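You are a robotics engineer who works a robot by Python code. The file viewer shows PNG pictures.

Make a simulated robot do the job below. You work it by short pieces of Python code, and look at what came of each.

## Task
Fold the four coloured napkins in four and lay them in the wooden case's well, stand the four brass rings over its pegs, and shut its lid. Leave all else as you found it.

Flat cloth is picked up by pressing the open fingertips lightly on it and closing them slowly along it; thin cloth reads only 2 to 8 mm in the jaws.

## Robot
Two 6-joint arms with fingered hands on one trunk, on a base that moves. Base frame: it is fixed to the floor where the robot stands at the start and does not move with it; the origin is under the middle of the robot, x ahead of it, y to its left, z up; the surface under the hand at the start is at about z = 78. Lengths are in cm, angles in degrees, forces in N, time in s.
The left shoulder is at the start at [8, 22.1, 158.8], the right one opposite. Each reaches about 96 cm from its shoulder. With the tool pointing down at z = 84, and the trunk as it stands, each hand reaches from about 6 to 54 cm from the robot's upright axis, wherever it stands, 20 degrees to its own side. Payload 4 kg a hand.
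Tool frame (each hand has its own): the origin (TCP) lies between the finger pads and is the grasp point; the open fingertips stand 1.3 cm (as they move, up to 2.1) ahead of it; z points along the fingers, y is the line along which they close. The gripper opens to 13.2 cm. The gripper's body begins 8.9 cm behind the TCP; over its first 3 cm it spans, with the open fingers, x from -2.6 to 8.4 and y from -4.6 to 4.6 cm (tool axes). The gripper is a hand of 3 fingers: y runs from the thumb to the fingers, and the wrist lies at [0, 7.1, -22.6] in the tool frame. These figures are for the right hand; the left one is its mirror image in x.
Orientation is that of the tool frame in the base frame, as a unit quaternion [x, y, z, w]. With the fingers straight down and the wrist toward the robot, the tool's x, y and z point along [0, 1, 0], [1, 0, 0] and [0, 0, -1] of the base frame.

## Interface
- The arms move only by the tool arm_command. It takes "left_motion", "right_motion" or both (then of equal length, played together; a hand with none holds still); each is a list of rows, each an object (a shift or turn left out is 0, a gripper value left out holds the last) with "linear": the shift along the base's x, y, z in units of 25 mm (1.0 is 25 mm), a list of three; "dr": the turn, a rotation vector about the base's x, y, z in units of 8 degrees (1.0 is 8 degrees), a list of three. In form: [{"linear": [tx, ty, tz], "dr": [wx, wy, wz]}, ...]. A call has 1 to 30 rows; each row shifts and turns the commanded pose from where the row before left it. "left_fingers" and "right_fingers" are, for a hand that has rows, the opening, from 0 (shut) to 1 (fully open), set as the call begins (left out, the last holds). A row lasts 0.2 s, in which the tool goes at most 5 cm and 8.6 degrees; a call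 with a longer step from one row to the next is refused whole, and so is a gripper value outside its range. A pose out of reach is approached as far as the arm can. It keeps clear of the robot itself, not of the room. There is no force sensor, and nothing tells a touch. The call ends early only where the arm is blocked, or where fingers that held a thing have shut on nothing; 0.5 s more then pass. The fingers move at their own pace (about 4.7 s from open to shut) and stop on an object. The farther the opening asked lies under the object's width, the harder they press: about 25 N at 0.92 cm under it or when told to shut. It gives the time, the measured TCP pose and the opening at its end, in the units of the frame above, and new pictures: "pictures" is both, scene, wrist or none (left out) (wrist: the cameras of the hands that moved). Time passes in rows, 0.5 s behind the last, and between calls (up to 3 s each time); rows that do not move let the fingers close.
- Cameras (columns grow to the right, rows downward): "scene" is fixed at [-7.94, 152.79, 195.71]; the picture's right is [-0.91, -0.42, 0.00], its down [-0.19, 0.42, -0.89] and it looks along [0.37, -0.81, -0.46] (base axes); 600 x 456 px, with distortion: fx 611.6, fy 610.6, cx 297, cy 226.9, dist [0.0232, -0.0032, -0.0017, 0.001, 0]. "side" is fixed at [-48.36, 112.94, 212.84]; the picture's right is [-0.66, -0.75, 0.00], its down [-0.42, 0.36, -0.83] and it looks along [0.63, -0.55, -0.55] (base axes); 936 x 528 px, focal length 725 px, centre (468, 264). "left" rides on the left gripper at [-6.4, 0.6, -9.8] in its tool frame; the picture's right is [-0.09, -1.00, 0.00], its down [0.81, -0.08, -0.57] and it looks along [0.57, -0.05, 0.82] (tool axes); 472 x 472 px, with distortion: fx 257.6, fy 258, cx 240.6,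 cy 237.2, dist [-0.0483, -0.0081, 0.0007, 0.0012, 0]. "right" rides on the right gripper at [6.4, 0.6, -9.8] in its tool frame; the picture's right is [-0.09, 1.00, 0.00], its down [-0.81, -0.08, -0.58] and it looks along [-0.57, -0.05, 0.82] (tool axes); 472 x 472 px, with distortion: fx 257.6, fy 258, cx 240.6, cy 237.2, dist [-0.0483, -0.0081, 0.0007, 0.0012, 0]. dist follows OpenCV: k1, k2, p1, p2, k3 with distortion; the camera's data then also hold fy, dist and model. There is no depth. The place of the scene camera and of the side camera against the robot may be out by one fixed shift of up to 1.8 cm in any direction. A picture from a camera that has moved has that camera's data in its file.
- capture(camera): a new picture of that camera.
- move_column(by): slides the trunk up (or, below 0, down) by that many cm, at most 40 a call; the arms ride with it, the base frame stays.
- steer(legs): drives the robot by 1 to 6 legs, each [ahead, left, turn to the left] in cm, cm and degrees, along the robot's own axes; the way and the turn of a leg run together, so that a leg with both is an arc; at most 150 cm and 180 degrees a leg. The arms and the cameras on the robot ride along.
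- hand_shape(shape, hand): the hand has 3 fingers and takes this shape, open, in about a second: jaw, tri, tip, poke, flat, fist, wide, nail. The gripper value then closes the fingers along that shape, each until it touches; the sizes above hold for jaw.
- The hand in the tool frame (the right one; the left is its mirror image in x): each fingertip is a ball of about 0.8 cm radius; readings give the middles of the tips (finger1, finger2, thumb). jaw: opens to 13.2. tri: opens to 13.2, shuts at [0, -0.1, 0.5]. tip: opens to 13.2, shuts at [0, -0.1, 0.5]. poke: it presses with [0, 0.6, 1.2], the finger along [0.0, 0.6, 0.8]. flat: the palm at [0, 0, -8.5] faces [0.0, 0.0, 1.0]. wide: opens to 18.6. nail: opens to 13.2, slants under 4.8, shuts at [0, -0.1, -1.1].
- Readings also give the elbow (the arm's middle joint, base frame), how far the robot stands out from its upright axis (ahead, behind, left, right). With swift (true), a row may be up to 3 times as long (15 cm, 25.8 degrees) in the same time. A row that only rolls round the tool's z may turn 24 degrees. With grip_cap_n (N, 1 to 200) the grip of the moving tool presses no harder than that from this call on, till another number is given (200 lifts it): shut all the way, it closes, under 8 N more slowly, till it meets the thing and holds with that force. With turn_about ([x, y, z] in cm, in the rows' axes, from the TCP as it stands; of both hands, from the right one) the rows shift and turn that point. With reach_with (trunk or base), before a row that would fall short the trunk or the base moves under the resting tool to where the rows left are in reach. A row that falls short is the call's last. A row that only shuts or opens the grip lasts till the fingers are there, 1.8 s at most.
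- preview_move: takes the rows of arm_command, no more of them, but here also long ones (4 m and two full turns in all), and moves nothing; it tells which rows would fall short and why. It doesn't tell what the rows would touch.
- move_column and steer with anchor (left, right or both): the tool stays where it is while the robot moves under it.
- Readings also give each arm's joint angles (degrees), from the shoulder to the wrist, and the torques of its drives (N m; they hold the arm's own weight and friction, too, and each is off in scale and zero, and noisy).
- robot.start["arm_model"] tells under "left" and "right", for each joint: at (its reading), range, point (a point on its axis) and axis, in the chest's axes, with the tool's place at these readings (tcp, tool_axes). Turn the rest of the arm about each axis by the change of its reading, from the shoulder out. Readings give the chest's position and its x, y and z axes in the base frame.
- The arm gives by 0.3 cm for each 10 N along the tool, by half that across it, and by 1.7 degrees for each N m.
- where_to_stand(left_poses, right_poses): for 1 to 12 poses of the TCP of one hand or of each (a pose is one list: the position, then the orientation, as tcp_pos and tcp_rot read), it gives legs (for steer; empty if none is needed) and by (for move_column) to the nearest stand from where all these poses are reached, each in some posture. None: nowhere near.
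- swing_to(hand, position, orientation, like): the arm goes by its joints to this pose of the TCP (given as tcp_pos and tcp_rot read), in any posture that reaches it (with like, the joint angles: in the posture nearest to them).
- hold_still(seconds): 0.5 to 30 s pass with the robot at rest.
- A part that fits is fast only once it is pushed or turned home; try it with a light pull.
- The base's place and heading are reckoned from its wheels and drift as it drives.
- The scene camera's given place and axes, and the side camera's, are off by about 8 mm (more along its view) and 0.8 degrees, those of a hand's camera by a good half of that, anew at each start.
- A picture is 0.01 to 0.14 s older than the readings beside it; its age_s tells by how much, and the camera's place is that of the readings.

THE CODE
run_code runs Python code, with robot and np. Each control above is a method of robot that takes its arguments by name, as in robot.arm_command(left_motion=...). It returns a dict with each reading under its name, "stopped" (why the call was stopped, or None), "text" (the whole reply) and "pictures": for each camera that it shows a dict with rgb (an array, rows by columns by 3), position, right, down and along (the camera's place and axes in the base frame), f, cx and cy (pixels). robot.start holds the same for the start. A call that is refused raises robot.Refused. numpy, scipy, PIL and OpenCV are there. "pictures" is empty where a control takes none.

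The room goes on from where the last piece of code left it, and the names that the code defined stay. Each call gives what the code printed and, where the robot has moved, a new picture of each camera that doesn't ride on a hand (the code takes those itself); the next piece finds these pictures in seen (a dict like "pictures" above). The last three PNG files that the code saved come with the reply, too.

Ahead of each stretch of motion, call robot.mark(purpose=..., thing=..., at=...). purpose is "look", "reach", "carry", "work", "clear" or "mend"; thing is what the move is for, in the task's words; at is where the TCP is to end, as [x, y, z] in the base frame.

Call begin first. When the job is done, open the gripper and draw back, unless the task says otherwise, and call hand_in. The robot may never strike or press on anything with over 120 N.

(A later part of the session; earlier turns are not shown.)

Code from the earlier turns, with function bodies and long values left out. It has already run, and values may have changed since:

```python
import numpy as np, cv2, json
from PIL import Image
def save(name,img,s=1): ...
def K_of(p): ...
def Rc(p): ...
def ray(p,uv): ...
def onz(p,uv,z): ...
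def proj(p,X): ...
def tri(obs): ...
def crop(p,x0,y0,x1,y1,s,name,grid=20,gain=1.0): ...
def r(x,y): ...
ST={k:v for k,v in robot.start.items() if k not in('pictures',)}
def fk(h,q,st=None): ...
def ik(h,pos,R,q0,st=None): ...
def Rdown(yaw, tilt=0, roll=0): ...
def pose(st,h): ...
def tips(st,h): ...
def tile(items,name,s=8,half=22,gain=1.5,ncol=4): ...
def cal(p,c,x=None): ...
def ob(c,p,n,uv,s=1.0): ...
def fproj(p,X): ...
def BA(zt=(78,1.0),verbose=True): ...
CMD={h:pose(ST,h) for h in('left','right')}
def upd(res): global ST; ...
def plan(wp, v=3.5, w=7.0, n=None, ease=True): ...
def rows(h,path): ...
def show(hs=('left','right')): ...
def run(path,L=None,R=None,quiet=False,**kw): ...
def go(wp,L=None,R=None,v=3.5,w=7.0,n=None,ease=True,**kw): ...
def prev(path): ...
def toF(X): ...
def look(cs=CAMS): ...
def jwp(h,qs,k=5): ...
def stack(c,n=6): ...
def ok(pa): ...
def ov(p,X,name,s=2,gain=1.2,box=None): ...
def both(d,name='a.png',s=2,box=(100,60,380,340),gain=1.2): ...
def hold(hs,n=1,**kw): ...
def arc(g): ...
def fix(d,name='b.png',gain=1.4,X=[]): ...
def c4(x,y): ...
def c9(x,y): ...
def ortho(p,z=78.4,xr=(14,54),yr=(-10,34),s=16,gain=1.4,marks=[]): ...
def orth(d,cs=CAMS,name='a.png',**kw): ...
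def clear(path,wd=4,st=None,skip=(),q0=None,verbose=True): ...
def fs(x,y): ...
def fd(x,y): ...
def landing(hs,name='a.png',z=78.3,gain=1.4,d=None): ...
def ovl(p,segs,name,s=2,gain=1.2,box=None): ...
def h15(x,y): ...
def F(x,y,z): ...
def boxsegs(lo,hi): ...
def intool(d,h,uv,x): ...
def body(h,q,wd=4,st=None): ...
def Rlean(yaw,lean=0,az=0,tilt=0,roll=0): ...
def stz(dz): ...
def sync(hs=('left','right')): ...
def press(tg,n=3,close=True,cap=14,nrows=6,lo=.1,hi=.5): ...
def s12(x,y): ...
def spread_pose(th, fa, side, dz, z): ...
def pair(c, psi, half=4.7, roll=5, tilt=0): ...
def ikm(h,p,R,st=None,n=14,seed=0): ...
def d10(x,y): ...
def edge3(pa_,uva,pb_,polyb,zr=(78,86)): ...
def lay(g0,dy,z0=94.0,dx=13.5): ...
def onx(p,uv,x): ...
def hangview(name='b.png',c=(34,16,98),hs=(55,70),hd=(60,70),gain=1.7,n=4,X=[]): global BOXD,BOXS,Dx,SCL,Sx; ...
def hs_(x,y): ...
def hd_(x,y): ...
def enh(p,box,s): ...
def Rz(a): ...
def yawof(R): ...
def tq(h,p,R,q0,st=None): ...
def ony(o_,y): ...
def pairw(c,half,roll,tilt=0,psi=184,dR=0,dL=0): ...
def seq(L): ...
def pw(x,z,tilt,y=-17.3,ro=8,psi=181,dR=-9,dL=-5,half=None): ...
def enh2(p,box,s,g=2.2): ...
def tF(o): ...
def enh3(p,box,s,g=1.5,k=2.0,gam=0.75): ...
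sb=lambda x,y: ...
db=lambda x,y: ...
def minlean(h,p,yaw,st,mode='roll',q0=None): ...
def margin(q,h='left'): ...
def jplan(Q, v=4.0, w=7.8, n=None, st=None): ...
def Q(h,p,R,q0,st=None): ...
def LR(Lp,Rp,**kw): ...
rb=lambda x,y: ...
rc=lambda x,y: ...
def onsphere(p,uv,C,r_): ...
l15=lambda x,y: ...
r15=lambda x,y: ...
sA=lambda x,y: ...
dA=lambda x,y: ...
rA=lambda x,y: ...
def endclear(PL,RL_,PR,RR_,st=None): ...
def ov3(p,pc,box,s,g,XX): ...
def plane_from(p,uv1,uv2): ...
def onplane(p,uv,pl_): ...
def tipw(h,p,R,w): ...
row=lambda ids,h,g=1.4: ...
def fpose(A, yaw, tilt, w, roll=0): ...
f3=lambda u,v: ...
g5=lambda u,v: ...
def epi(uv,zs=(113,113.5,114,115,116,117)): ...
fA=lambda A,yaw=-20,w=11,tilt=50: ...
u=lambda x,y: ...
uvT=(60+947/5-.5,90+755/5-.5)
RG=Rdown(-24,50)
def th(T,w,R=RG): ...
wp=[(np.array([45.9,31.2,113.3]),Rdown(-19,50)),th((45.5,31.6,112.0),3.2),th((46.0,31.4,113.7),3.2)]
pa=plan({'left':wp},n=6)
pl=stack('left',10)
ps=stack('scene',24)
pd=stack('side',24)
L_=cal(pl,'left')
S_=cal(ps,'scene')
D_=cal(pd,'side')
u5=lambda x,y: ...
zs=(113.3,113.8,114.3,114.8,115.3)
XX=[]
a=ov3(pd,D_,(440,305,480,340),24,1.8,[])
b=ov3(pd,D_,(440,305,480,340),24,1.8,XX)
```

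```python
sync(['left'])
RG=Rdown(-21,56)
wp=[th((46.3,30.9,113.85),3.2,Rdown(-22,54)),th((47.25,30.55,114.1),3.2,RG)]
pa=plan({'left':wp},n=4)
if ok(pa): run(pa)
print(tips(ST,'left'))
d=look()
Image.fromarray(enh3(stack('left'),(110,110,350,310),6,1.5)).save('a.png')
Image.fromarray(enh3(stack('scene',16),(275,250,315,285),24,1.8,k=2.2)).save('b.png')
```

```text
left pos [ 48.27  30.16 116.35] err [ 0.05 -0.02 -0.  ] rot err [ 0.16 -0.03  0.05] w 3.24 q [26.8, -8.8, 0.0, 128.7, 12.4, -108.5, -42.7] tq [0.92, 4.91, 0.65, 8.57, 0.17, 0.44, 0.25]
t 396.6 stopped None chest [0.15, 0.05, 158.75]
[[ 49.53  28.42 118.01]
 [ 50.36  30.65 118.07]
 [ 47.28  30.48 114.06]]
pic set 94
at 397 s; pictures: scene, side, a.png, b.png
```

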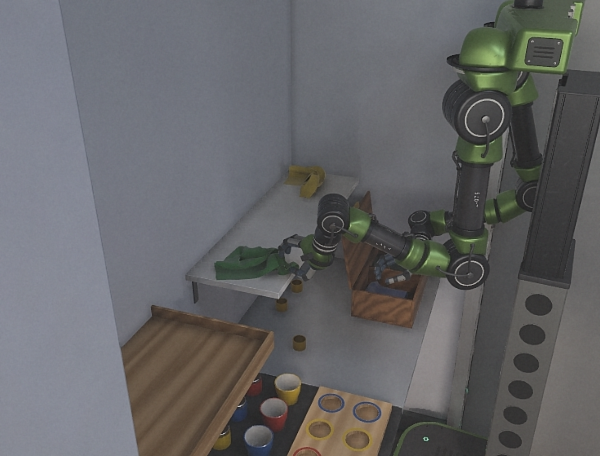

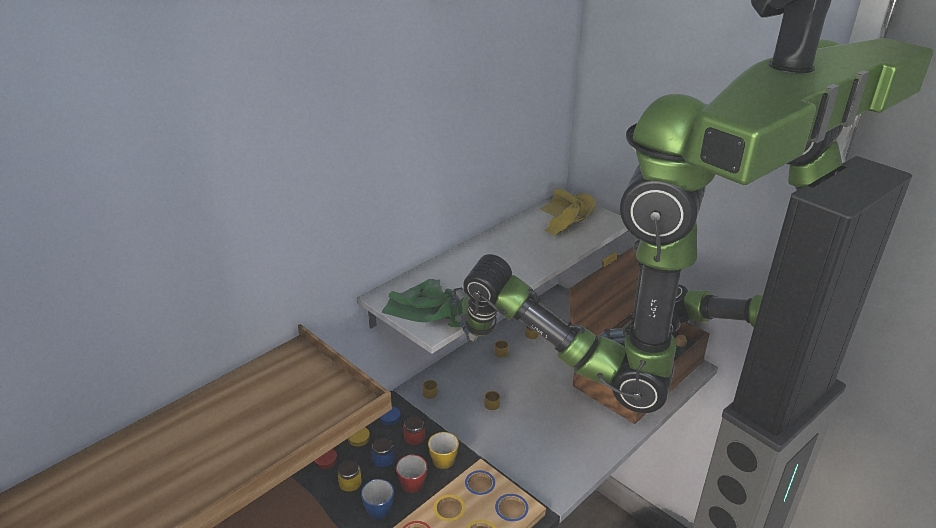

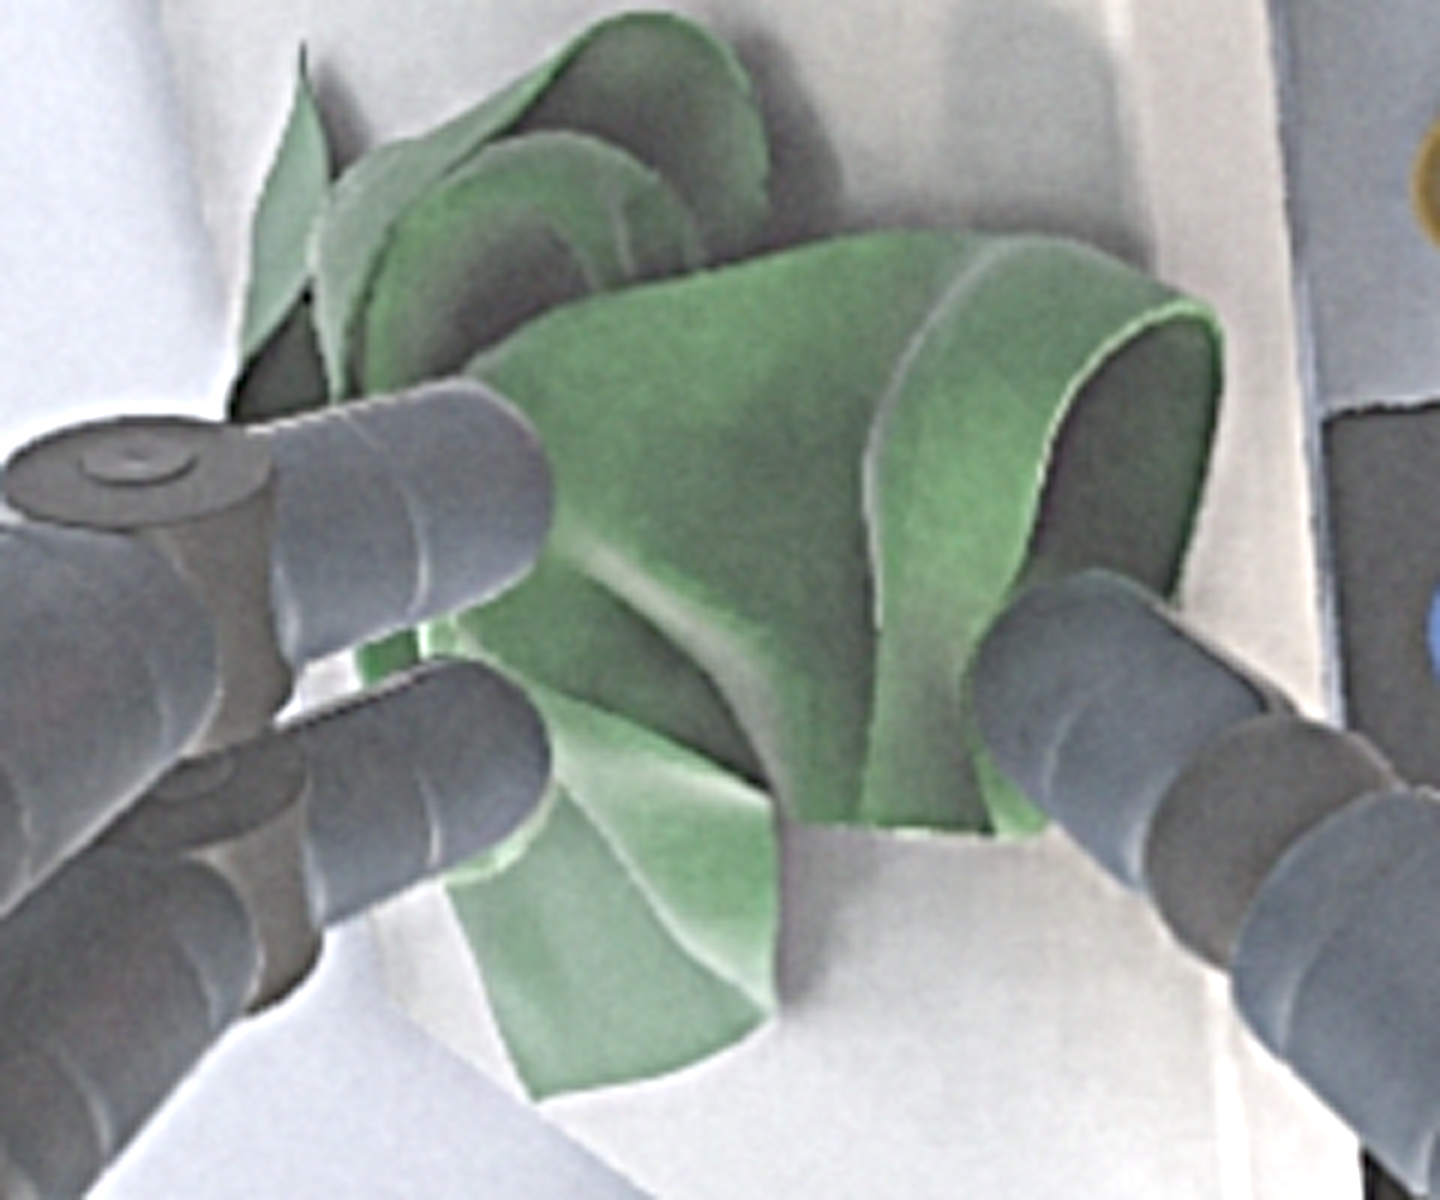

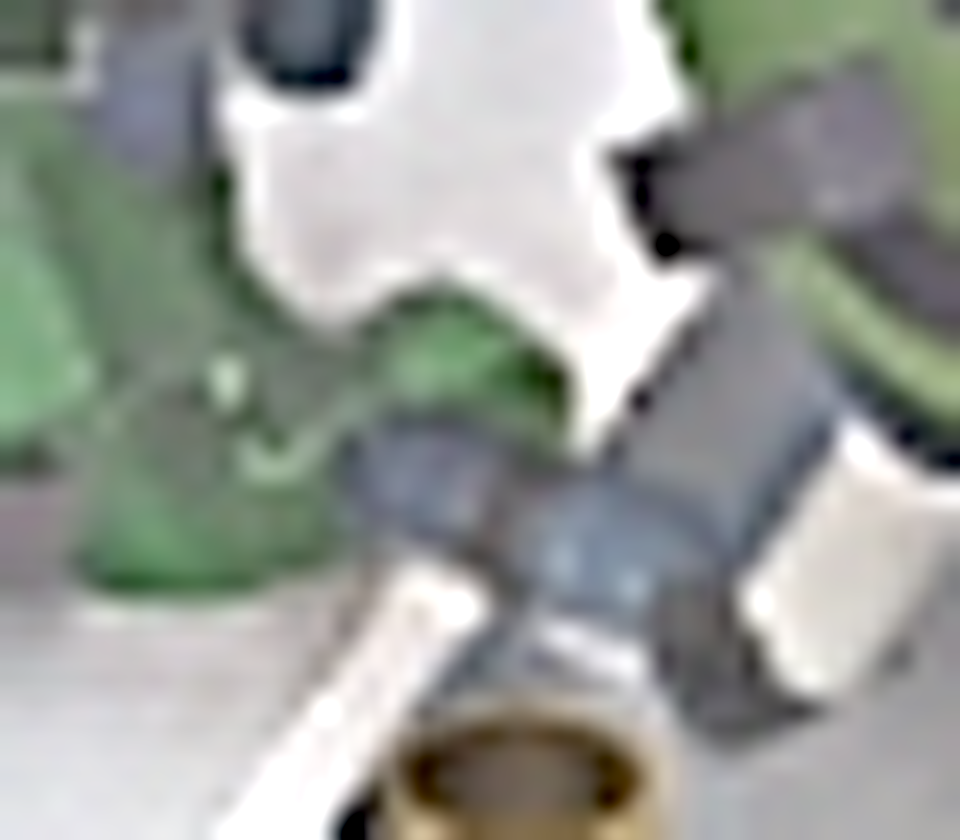

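```python
pl=stack('left',10);ps=stack('scene',24);L_=cal(pl,'left');S_=cal(ps,'scene')
u6=lambda x,y:(110+x/6-.5,110+y/6-.5)
zs=(113.3,113.8,114.3,114.8,115.3,115.8)
XX=[]
for nm,uv,col in (('tip',u6(995,835),(255,0,0)),('hump',u6(865,825),(255,255,0)),('e2a',u6(1020,580),(0,0,255)),('e2b',u6(1060,410),(255,0,255)),('loop',u6(1215,330),(255,255,255)),('under',u6(1178,600),(0,0,0))):
    X=np.array([onz(L_,uv,z) for z in zs]);print(nm,X.round(1).tolist());XX.append((X,col))
XX.append((tips(ST,'left'),(0,255,255)))
a=ov3(ps,S_,(275,250,315,285),24,1.8,[]);b=ov3(ps,S_,(275,250,315,285),24,1.8,XX)
Image.fromarray(np.hstack([a,b])).save('c.png');print(pl['position'])
```

```text
tip [[49.4, 32.5, 113.3], [48.8, 32.2, 113.8], [48.2, 31.9, 114.3], [47.6, 31.6, 114.8], [47.0, 31.3, 115.3], [46.4, 31.0, 115.8]]
hump [[51.5, 32.9, 113.3], [50.8, 32.6, 113.8], [50.1, 32.3, 114.3], [49.3, 31.9, 114.8], [48.6, 31.6, 115.3], [47.9, 31.3, 115.8]]
e2a [[48.8, 30.0, 113.3], [48.2, 29.8, 113.8], [47.6, 29.7, 114.3], [47.1, 29.5, 114.8], [46.5, 29.3, 115.3], [45.9, 29.2, 115.8]]
e2b [[48.1, 28.5, 113.3], [47.6, 28.4, 113.8], [47.1, 28.4, 114.3], [46.5, 28.3, 114.8], [46.0, 28.2, 115.3], [45.5, 28.1, 115.8]]
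loop [[46.5, 27.9, 113.3], [46.1, 27.9, 113.8], [45.6, 27.8, 114.3], [45.2, 27.8, 114.8], [44.7, 27.8, 115.3], [44.3, 27.7, 115.8]]
under [[47.0, 29.9, 113.3], [46.5, 29.8, 113.8], [46.0, 29.6, 114.3], [45.6, 29.5, 114.8], [45.1, 29.3, 115.3], [44.6, 29.2, 115.8]]
[ 38.64  27.   122.29]
at 397 s; pictures: c.png
```

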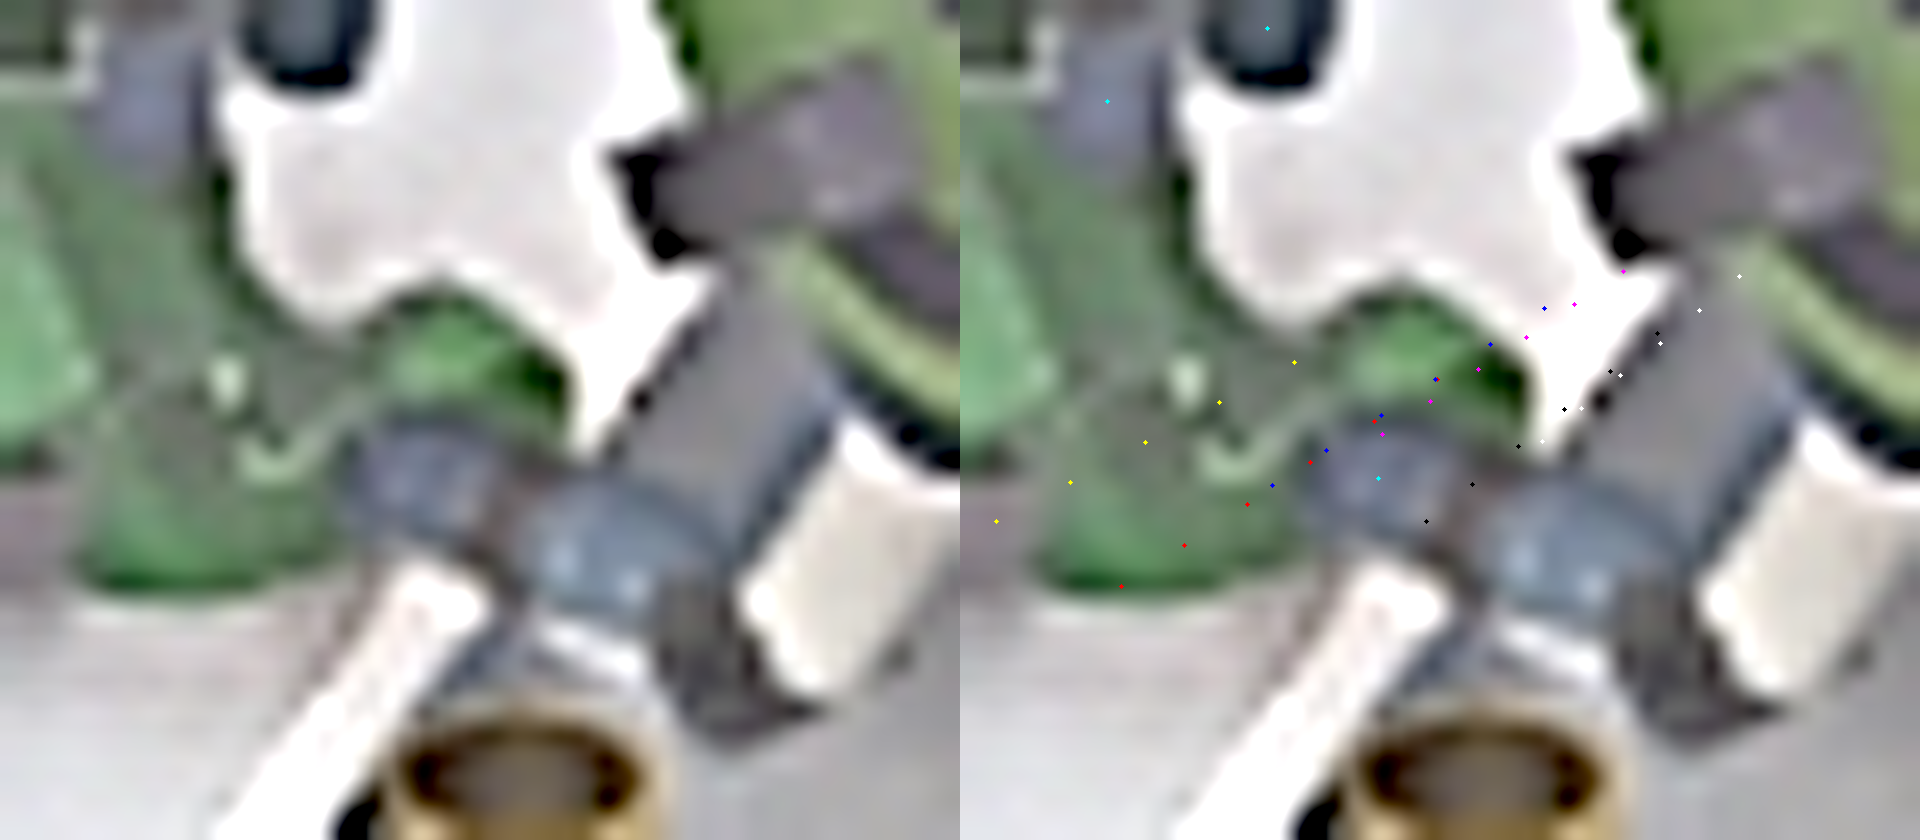

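```python
robot.mark(purpose='mend',thing='green napkin: its corner',at=[46.2,31,113.6])
wp=[th((45.6,31.0,113.6),3.6,Rdown(-20,55)),th((44.4,31.4,111.8),4.6,Rdown(-18,52)),fA((49.0,31.5,115.9),-16,5.5)]
pa=plan({'left':wp},n=6)
for p,R in pa['left']: print(tipw('left',p,R,5.5).tolist())
if ok(pa): run(pa,L=5.5)
print(tips(ST,'left'))
d=look()
Image.fromarray(enh3(stack('left'),(90,90,350,310),5,1.5)).save('a.png')
Image.fromarray(enh3(stack('scene',16),(275,250,315,285),24,1.8,k=2.2)).save('b.png')
```

```text
[[50.4, 30.6, 119.0], [49.5, 28.3, 119.0], [46.1, 30.9, 113.1]]
[[49.5, 30.8, 118.7], [48.7, 28.6, 118.7], [45.2, 31.2, 112.9]]
[[49.0, 31.0, 118.0], [48.2, 28.8, 118.0], [44.5, 31.3, 112.3]]
[[48.8, 31.2, 117.1], [48.1, 28.9, 117.1], [44.1, 31.5, 111.5]]
[[49.0, 31.4, 116.4], [48.3, 29.1, 116.4], [44.2, 31.6, 110.9]]
[[49.2, 31.5, 116.1], [48.5, 29.2, 116.0], [44.3, 31.6, 110.6]]
left pos [ 46.25  31.12 113.62] err [0.02 0.03 0.01] rot err [-0.09 -0.3  -0.26] w 5.51 q [26.0, -11.0, 0.0, 128.3, 7.3, -109.4, -39.3] tq [0.39, 5.09, 0.65, 7.85, -0.05, 0.42, 0.2]
t 398.2 stopped None chest [0.14, 0.04, 158.75]
[[ 48.41  29.27 115.94]
 [ 49.1   31.56 115.96]
 [ 44.27  31.69 110.55]]
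pic set 95
at 398 s; pictures: scene, side, a.png, b.png
```

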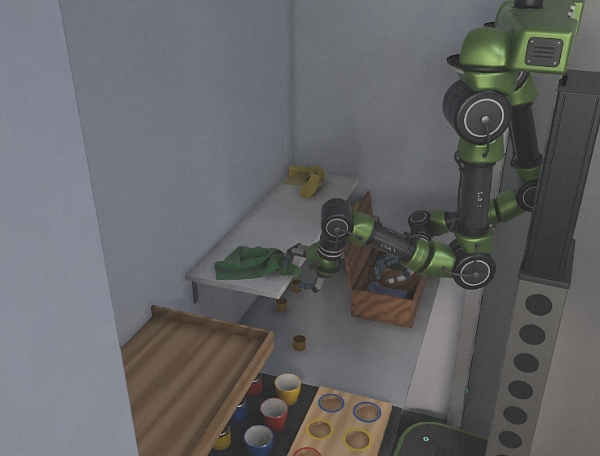

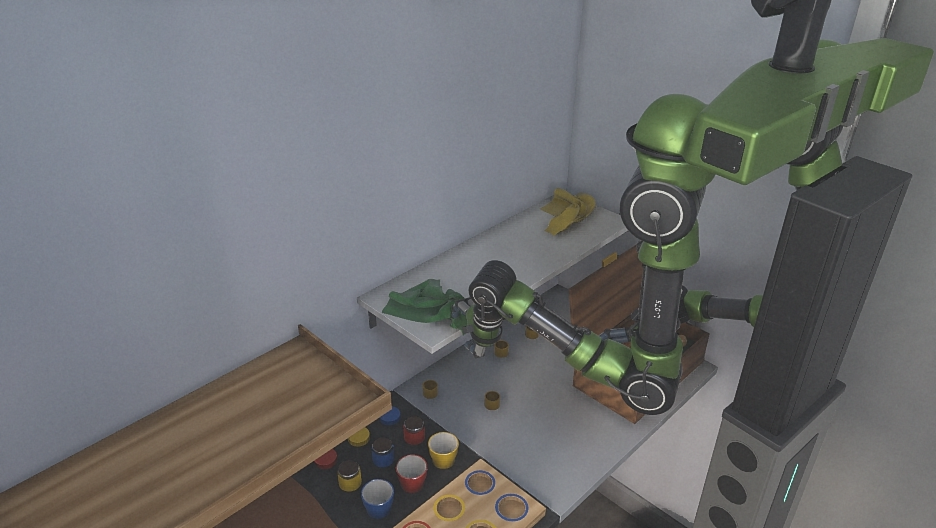

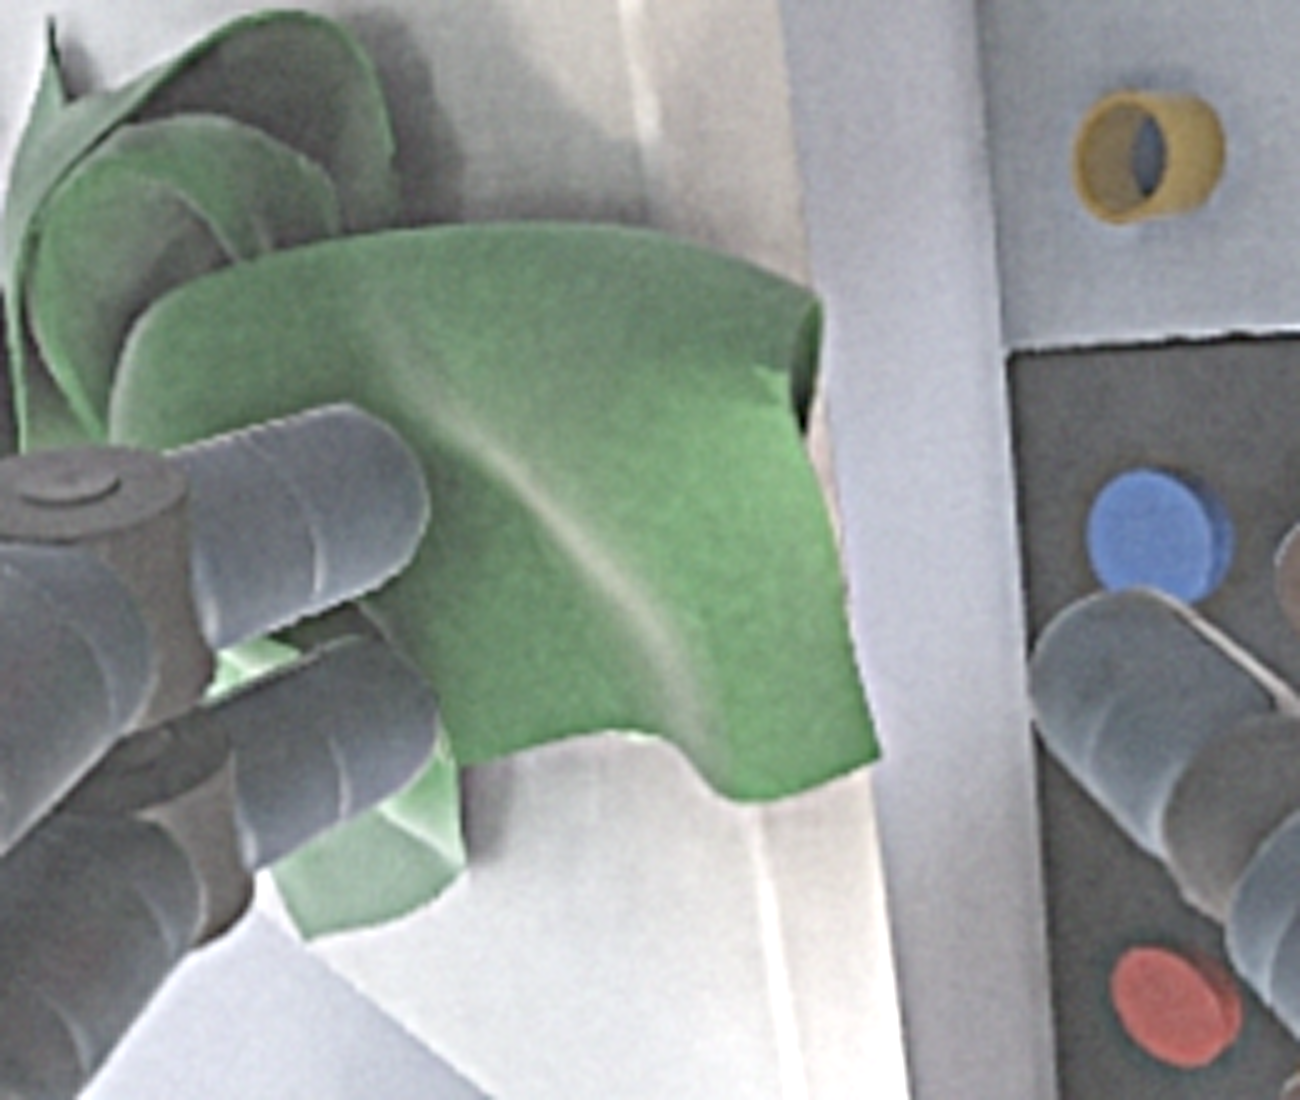

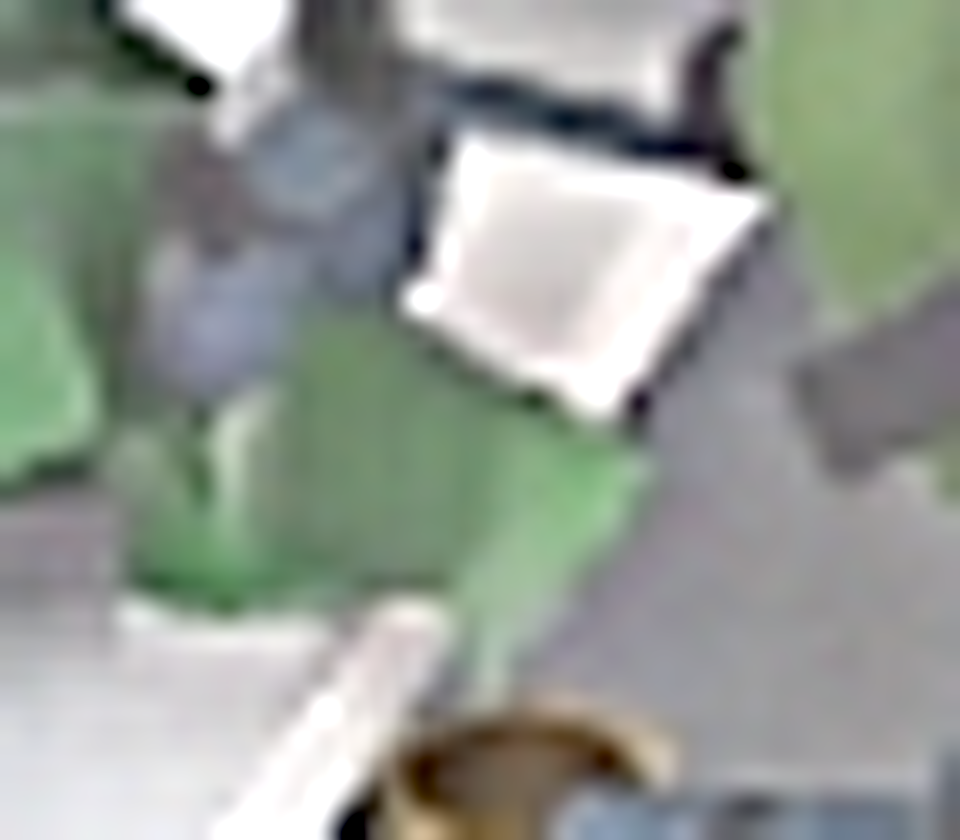

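```python
f0=np.array(ST['left_fingertips'])
robot.mark(purpose='work',thing='green napkin: draw its corner over the shelf edge',at=list(fA((48.0,31.7,113.7),-10,5.5)[0]))
pa=plan({'left':[fA((49.2,31.6,114.2),-13,5.5),fA((49.2,31.6,113.72),-12,5.5)]},n=3)
if ok(pa): run(pa,quiet=True)
print(toF(tips(ST,'left')),np.array(ST['left_fingertips'])-f0)
pa=plan({'left':[fA((47.9,31.7,113.72),-8,5.5)]},n=3)
if ok(pa): run(pa)
print(toF(tips(ST,'left')),tips(ST,'left'),np.array(ST['left_fingertips'])-f0)
d=look()
pl=stack('left');ps=stack('scene',16)
Image.fromarray(enh3(pl,(90,90,350,310),5,1.5)).save('a.png')
Image.fromarray(enh3(ps,(275,250,320,290),22,1.8,k=2.2)).save('b.png')
```

```text
[[ 50.75  25.74 113.97]
 [ 51.44  28.02 113.89]
 [ 46.52  28.22 108.45]] [[-0.04  0.16  0.01]
 [-0.05  0.09  0.08]
 [ 0.    0.    0.  ]]
left pos [ 45.23  30.88 111.5 ] err [ 0.02 -0.01  0.07] rot err [-0.11  0.04 -0.19] w 5.58 q [23.5, -15.2, 0.0, 128.2, 5.6, -104.5, -29.9] tq [1.0, 1.77, 0.37, 7.4, -0.23, -0.15, 0.23]
t 400.6 stopped None chest [0.08, 0.0, 158.75]
[[ 49.67  25.9  113.92]
 [ 50.29  28.23 113.96]
 [ 45.24  28.07 108.44]] [[ 47.74  29.3  113.92]
 [ 48.2   31.67 113.96]
 [ 43.17  31.16 108.44]] [[-0.04  0.16  0.01]
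 [-0.02  0.23  0.07]
 [ 0.    0.    0.  ]]
pic set 96
at 401 s; pictures: scene, side, a.png, b.png
```

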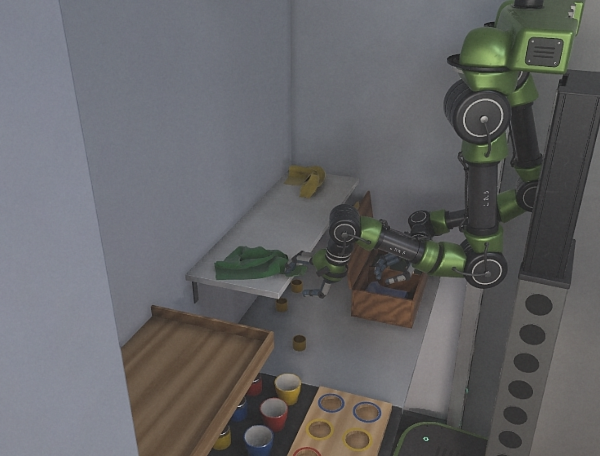

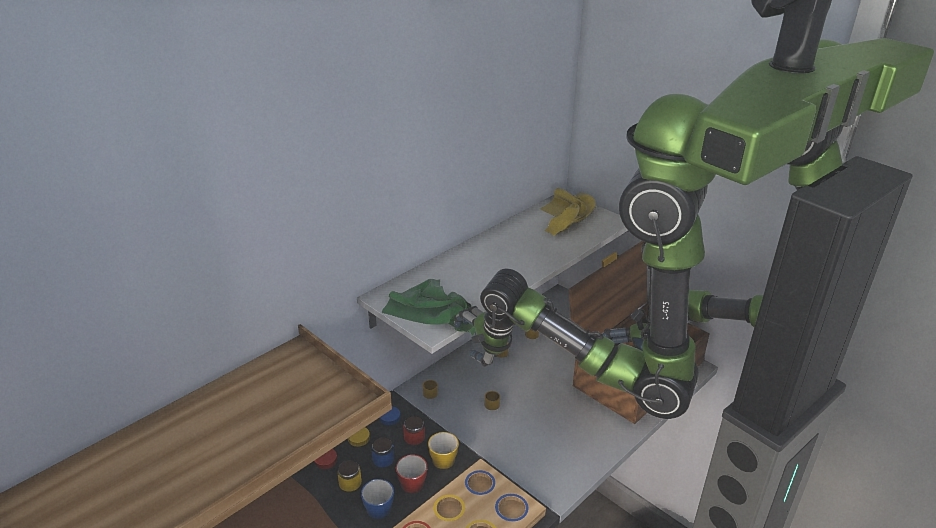

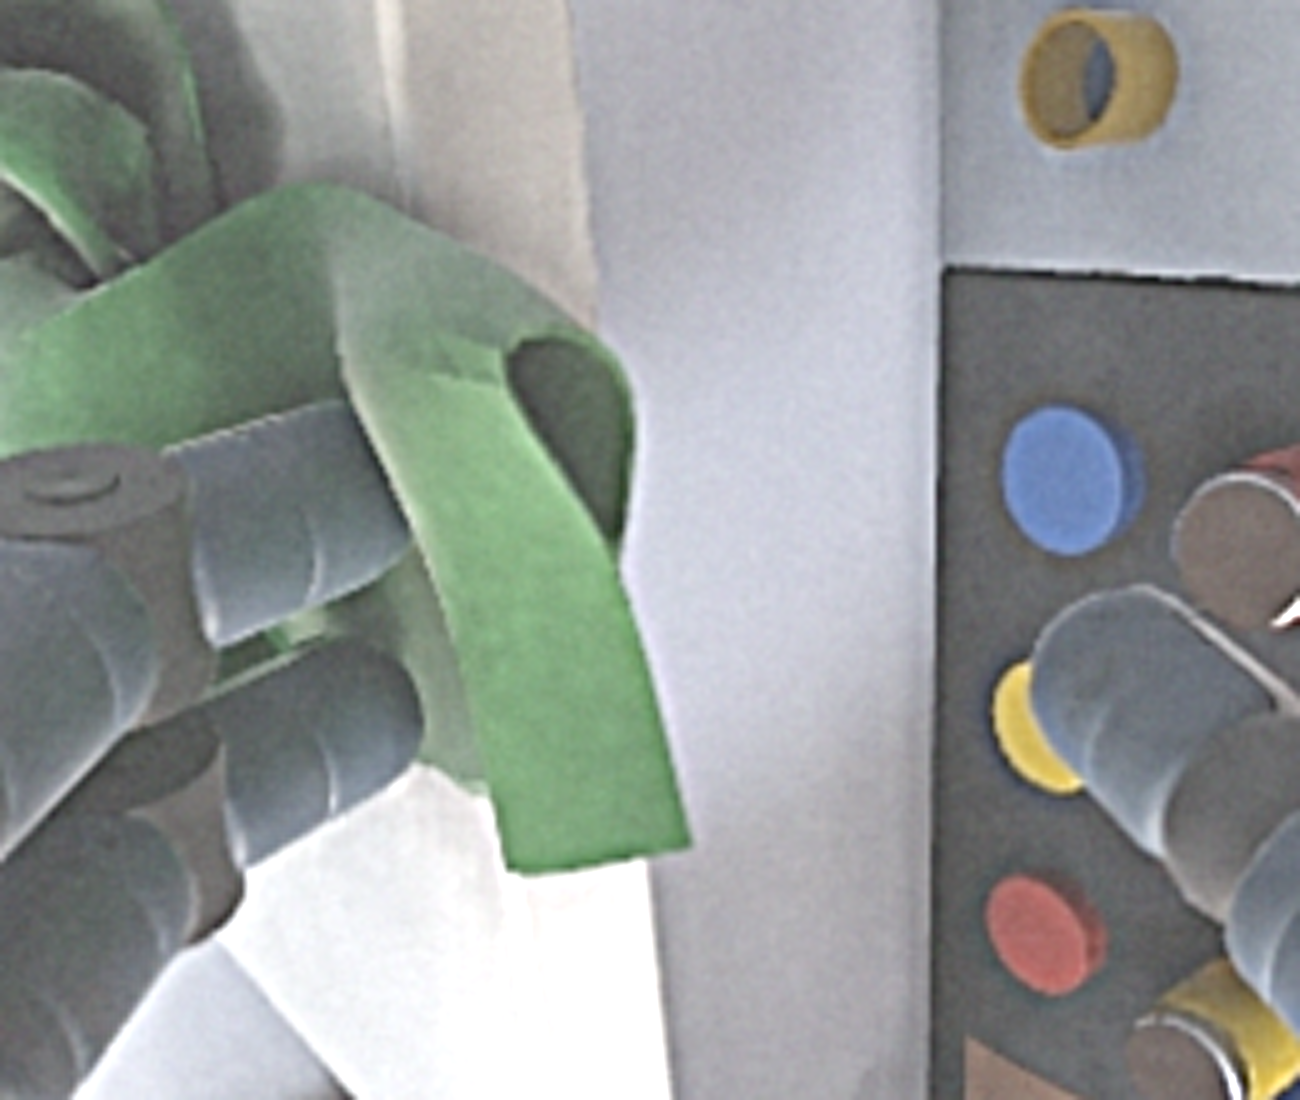

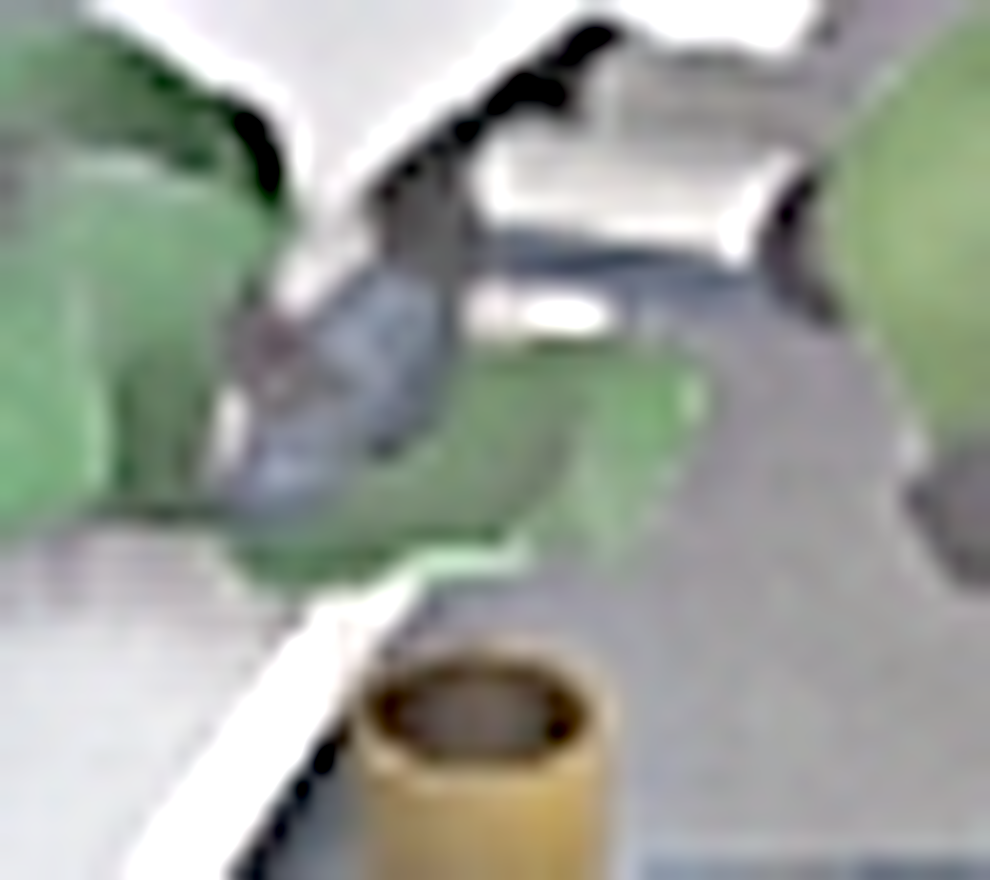

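```python
L_=cal(pl,'left');S_=cal(ps,'scene')
u5=lambda x,y:(90+x/5-.5,90+y/5-.5);s22=lambda x,y:(275+x/22-.5,250+y/22-.5)
print('scene offset px',proj(S_,tips(ST,'left')[1:2]),s22(280,480))
print('tip',tri([(L_,u5(692,846)),(S_,s22(603,568))]))
print('hump',tri([(L_,u5(508,872)),(S_,s22(535,540))]))
print('e2 far',tri([(L_,u5(503,365)),(S_,s22(700,375))]))
zs=(112.3,112.8,113.3,113.8,114.3,114.8)
XX=[]
for nm,uv,col in (('tip',u5(692,846),(255,0,0)),('hump',u5(508,872),(255,255,0)),('e2a',u5(620,570),(0,0,255)),('e2b',u5(503,365),(255,0,255)),('under',u5(635,430),(0,0,0))):
    X=np.array([onz(L_,uv,z) for z in zs]);print(nm,X.round(1).tolist());XX.append((X,col))
XX.append((tips(ST,'left'),(0,255,255)))
Image.fromarray(ov3(ps,S_,(275,250,320,290),22,1.8,XX)).save('c.png')
```

```text
scene offset px [[286.76 271.21]] (287.22727272727275, 271.3181818181818)
tip (array([ 43.97,  31.24, 113.29]), [0.29, 0.29])
hump (array([ 44.84,  31.69, 114.04]), [0.06, 0.06])
e2 far (array([ 44.48,  27.65, 114.01]), [0.04, 0.04])
tip [[44.8, 32.2, 112.3], [44.2, 31.6, 112.8], [43.5, 31.1, 113.3], [42.8, 30.5, 113.8], [42.2, 30.0, 114.3], [41.5, 29.4, 114.8]]
hump [[48.3, 34.3, 112.3], [47.4, 33.6, 112.8], [46.4, 32.8, 113.3], [45.4, 32.1, 113.8], [44.5, 31.4, 114.3], [43.5, 30.6, 114.8]]
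e2a [[45.7, 29.8, 112.3], [45.0, 29.5, 112.8], [44.3, 29.1, 113.3], [43.5, 28.8, 113.8], [42.8, 28.4, 114.3], [42.0, 28.1, 114.8]]
e2b [[47.4, 28.4, 112.3], [46.5, 28.2, 112.8], [45.7, 28.0, 113.3], [44.8, 27.7, 113.8], [43.9, 27.5, 114.3], [43.0, 27.3, 114.8]]
under [[45.4, 28.6, 112.3], [44.7, 28.3, 112.8], [44.0, 28.1, 113.3], [43.3, 27.9, 113.8], [42.6, 27.6, 114.3], [41.9, 27.4, 114.8]]
at 401 s; pictures: c.png
```

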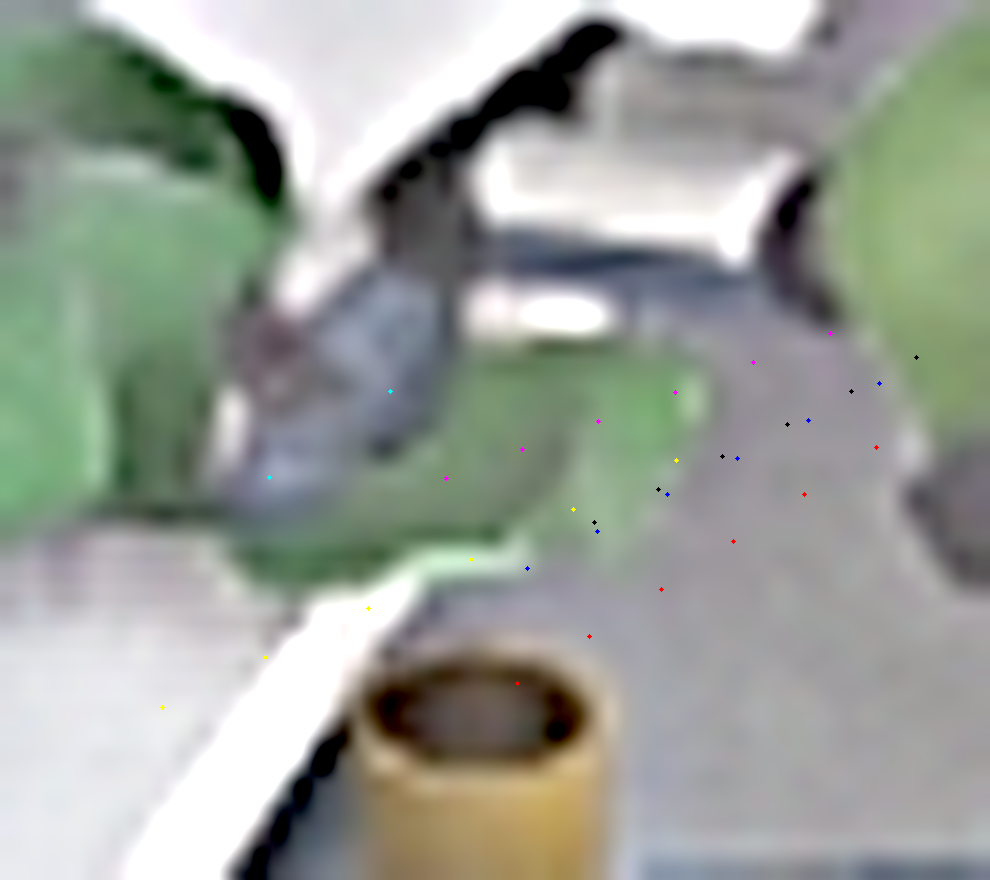

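```python
Mf=tips(ST,'left')[:2].mean(0);print(Mf)
def fm(M,yaw,tilt,w): 
    R=Rdown(yaw,tilt);return (np.array(M,float)-R@np.array([0,w/2+.85,.5]),R)
M0=CMD['left'][0]+CMD['left'][1]@np.array([0,5.5/2+.85,.5]);print(M0)
for t in (40,42,44):
    P1=fm(M0,-8,t,2.5);print(t,P1[0],Q('left',*P1,ST['left_joint angles']).round(0),tipw('left',*P1,2.5).tolist())
for t,w in ((48,2.0),(50,1.0),(50,-.4)):
    P=th((44.75,30.7,112.5),w,Rdown(-16,t));print(t,w,P[0],Q('left',*P,ST['left_joint angles']).round(0),tipw('left',*P,w).tolist())
```

```text
[ 47.97  30.49 113.94]
[ 47.88  30.51 113.87]
IK! left [ 45.97  30.78 112.9 ] 1.5 [  19.   -9.    0.  126.    0. -115.  -27.]
40 [ 45.97  30.78 112.9 ] [  19.   -9.    0.  126.    0. -115.  -27.] [[48.0, 31.7, 113.9], [47.7, 29.3, 113.9], [44.6, 31.0, 111.2]]
IK! left [ 46.01  30.78 112.84] 0.67 [  20.   -9.    0.  127.    1. -115.  -27.]
42 [ 46.01  30.78 112.84] [  20.   -9.    0.  127.    1. -115.  -27.] [[48.0, 31.7, 113.9], [47.7, 29.3, 113.9], [44.7, 31.0, 111.1]]
IK! left [ 46.04  30.77 112.77] 0.0 [  20.   -9.    0.  127.    2. -115.  -27.]
44 [ 46.04  30.77 112.77] [  20.   -9.    0.  127.    2. -115.  -27.] [[48.0, 31.7, 113.9], [47.7, 29.3, 113.9], [44.8, 30.9, 111.0]]
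48 2.0 [ 45.65  30.44 114.14] [  24.  -10.    0.  129.    6. -113.  -38.] [[47.5, 31.2, 115.2], [46.9, 28.8, 115.2], [44.8, 30.7, 112.5]]
50 1.0 [ 45.29  30.55 113.79] [  26.  -12.    0.  129.    7. -110.  -39.] [[46.8, 31.4, 114.5], [46.2, 29.0, 114.5], [44.8, 30.7, 112.5]]
50 -0.4 [ 44.86  30.67 113.26] [  26.  -13.    0.  129.    7. -109.  -40.] [[46.0, 31.6, 113.4], [45.3, 29.3, 113.4], [44.8, 30.7, 112.5]]
at 401 s; pictures: none, as the robot has not moved
```

```python
robot.mark(purpose='reach',thing='green napkin: its corner',at=[44.9,30.7,113.3])
pa=plan({'left':[fm(M0+[0,0,.08],-8,45.5,2.5)]},n=5,ease=False)
if ok(pa): run(pa,L=2.5,quiet=True)
print(tips(ST,'left'),ST['stopped']);p1=stack('left',4)
sync(['left'])
pa=plan({'left':[th((44.75,30.7,112.3),2.5,Rdown(-14,50))]},n=2)
if ok(pa): run(pa)
print(tips(ST,'left'))
d=look()
pl=stack('left');ps=stack('scene',16)
Image.fromarray(np.hstack([enh3(p1,(130,110,330,310),4.5,1.5),enh3(pl,(130,110,330,310),4.5,1.5)])).save('a.png')
Image.fromarray(enh3(ps,(275,250,320,290),22,1.8,k=2.2)).save('b.png')
```

```text
[[ 47.6   29.33 114.  ]
 [ 48.07  31.76 114.03]
 [ 44.93  30.91 111.01]] None
left pos [ 45.71  30.42 114.2 ] err [-0.05 -0.03  0.03] rot err [0.36 0.11 0.19] w 2.52 q [24.0, -12.2, 0.0, 130.6, 6.1, -110.2, -35.3] tq [0.9, 4.83, 0.28, 7.48, 0.11, 0.25, 0.26]
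t 403.6 stopped None chest [0.1, 0.02, 158.75]
[[ 47.04  28.94 115.44]
 [ 47.61  31.23 115.39]
 [ 44.65  30.69 112.31]]
pic set 97
at 404 s; pictures: scene, side, a.png, b.png
```

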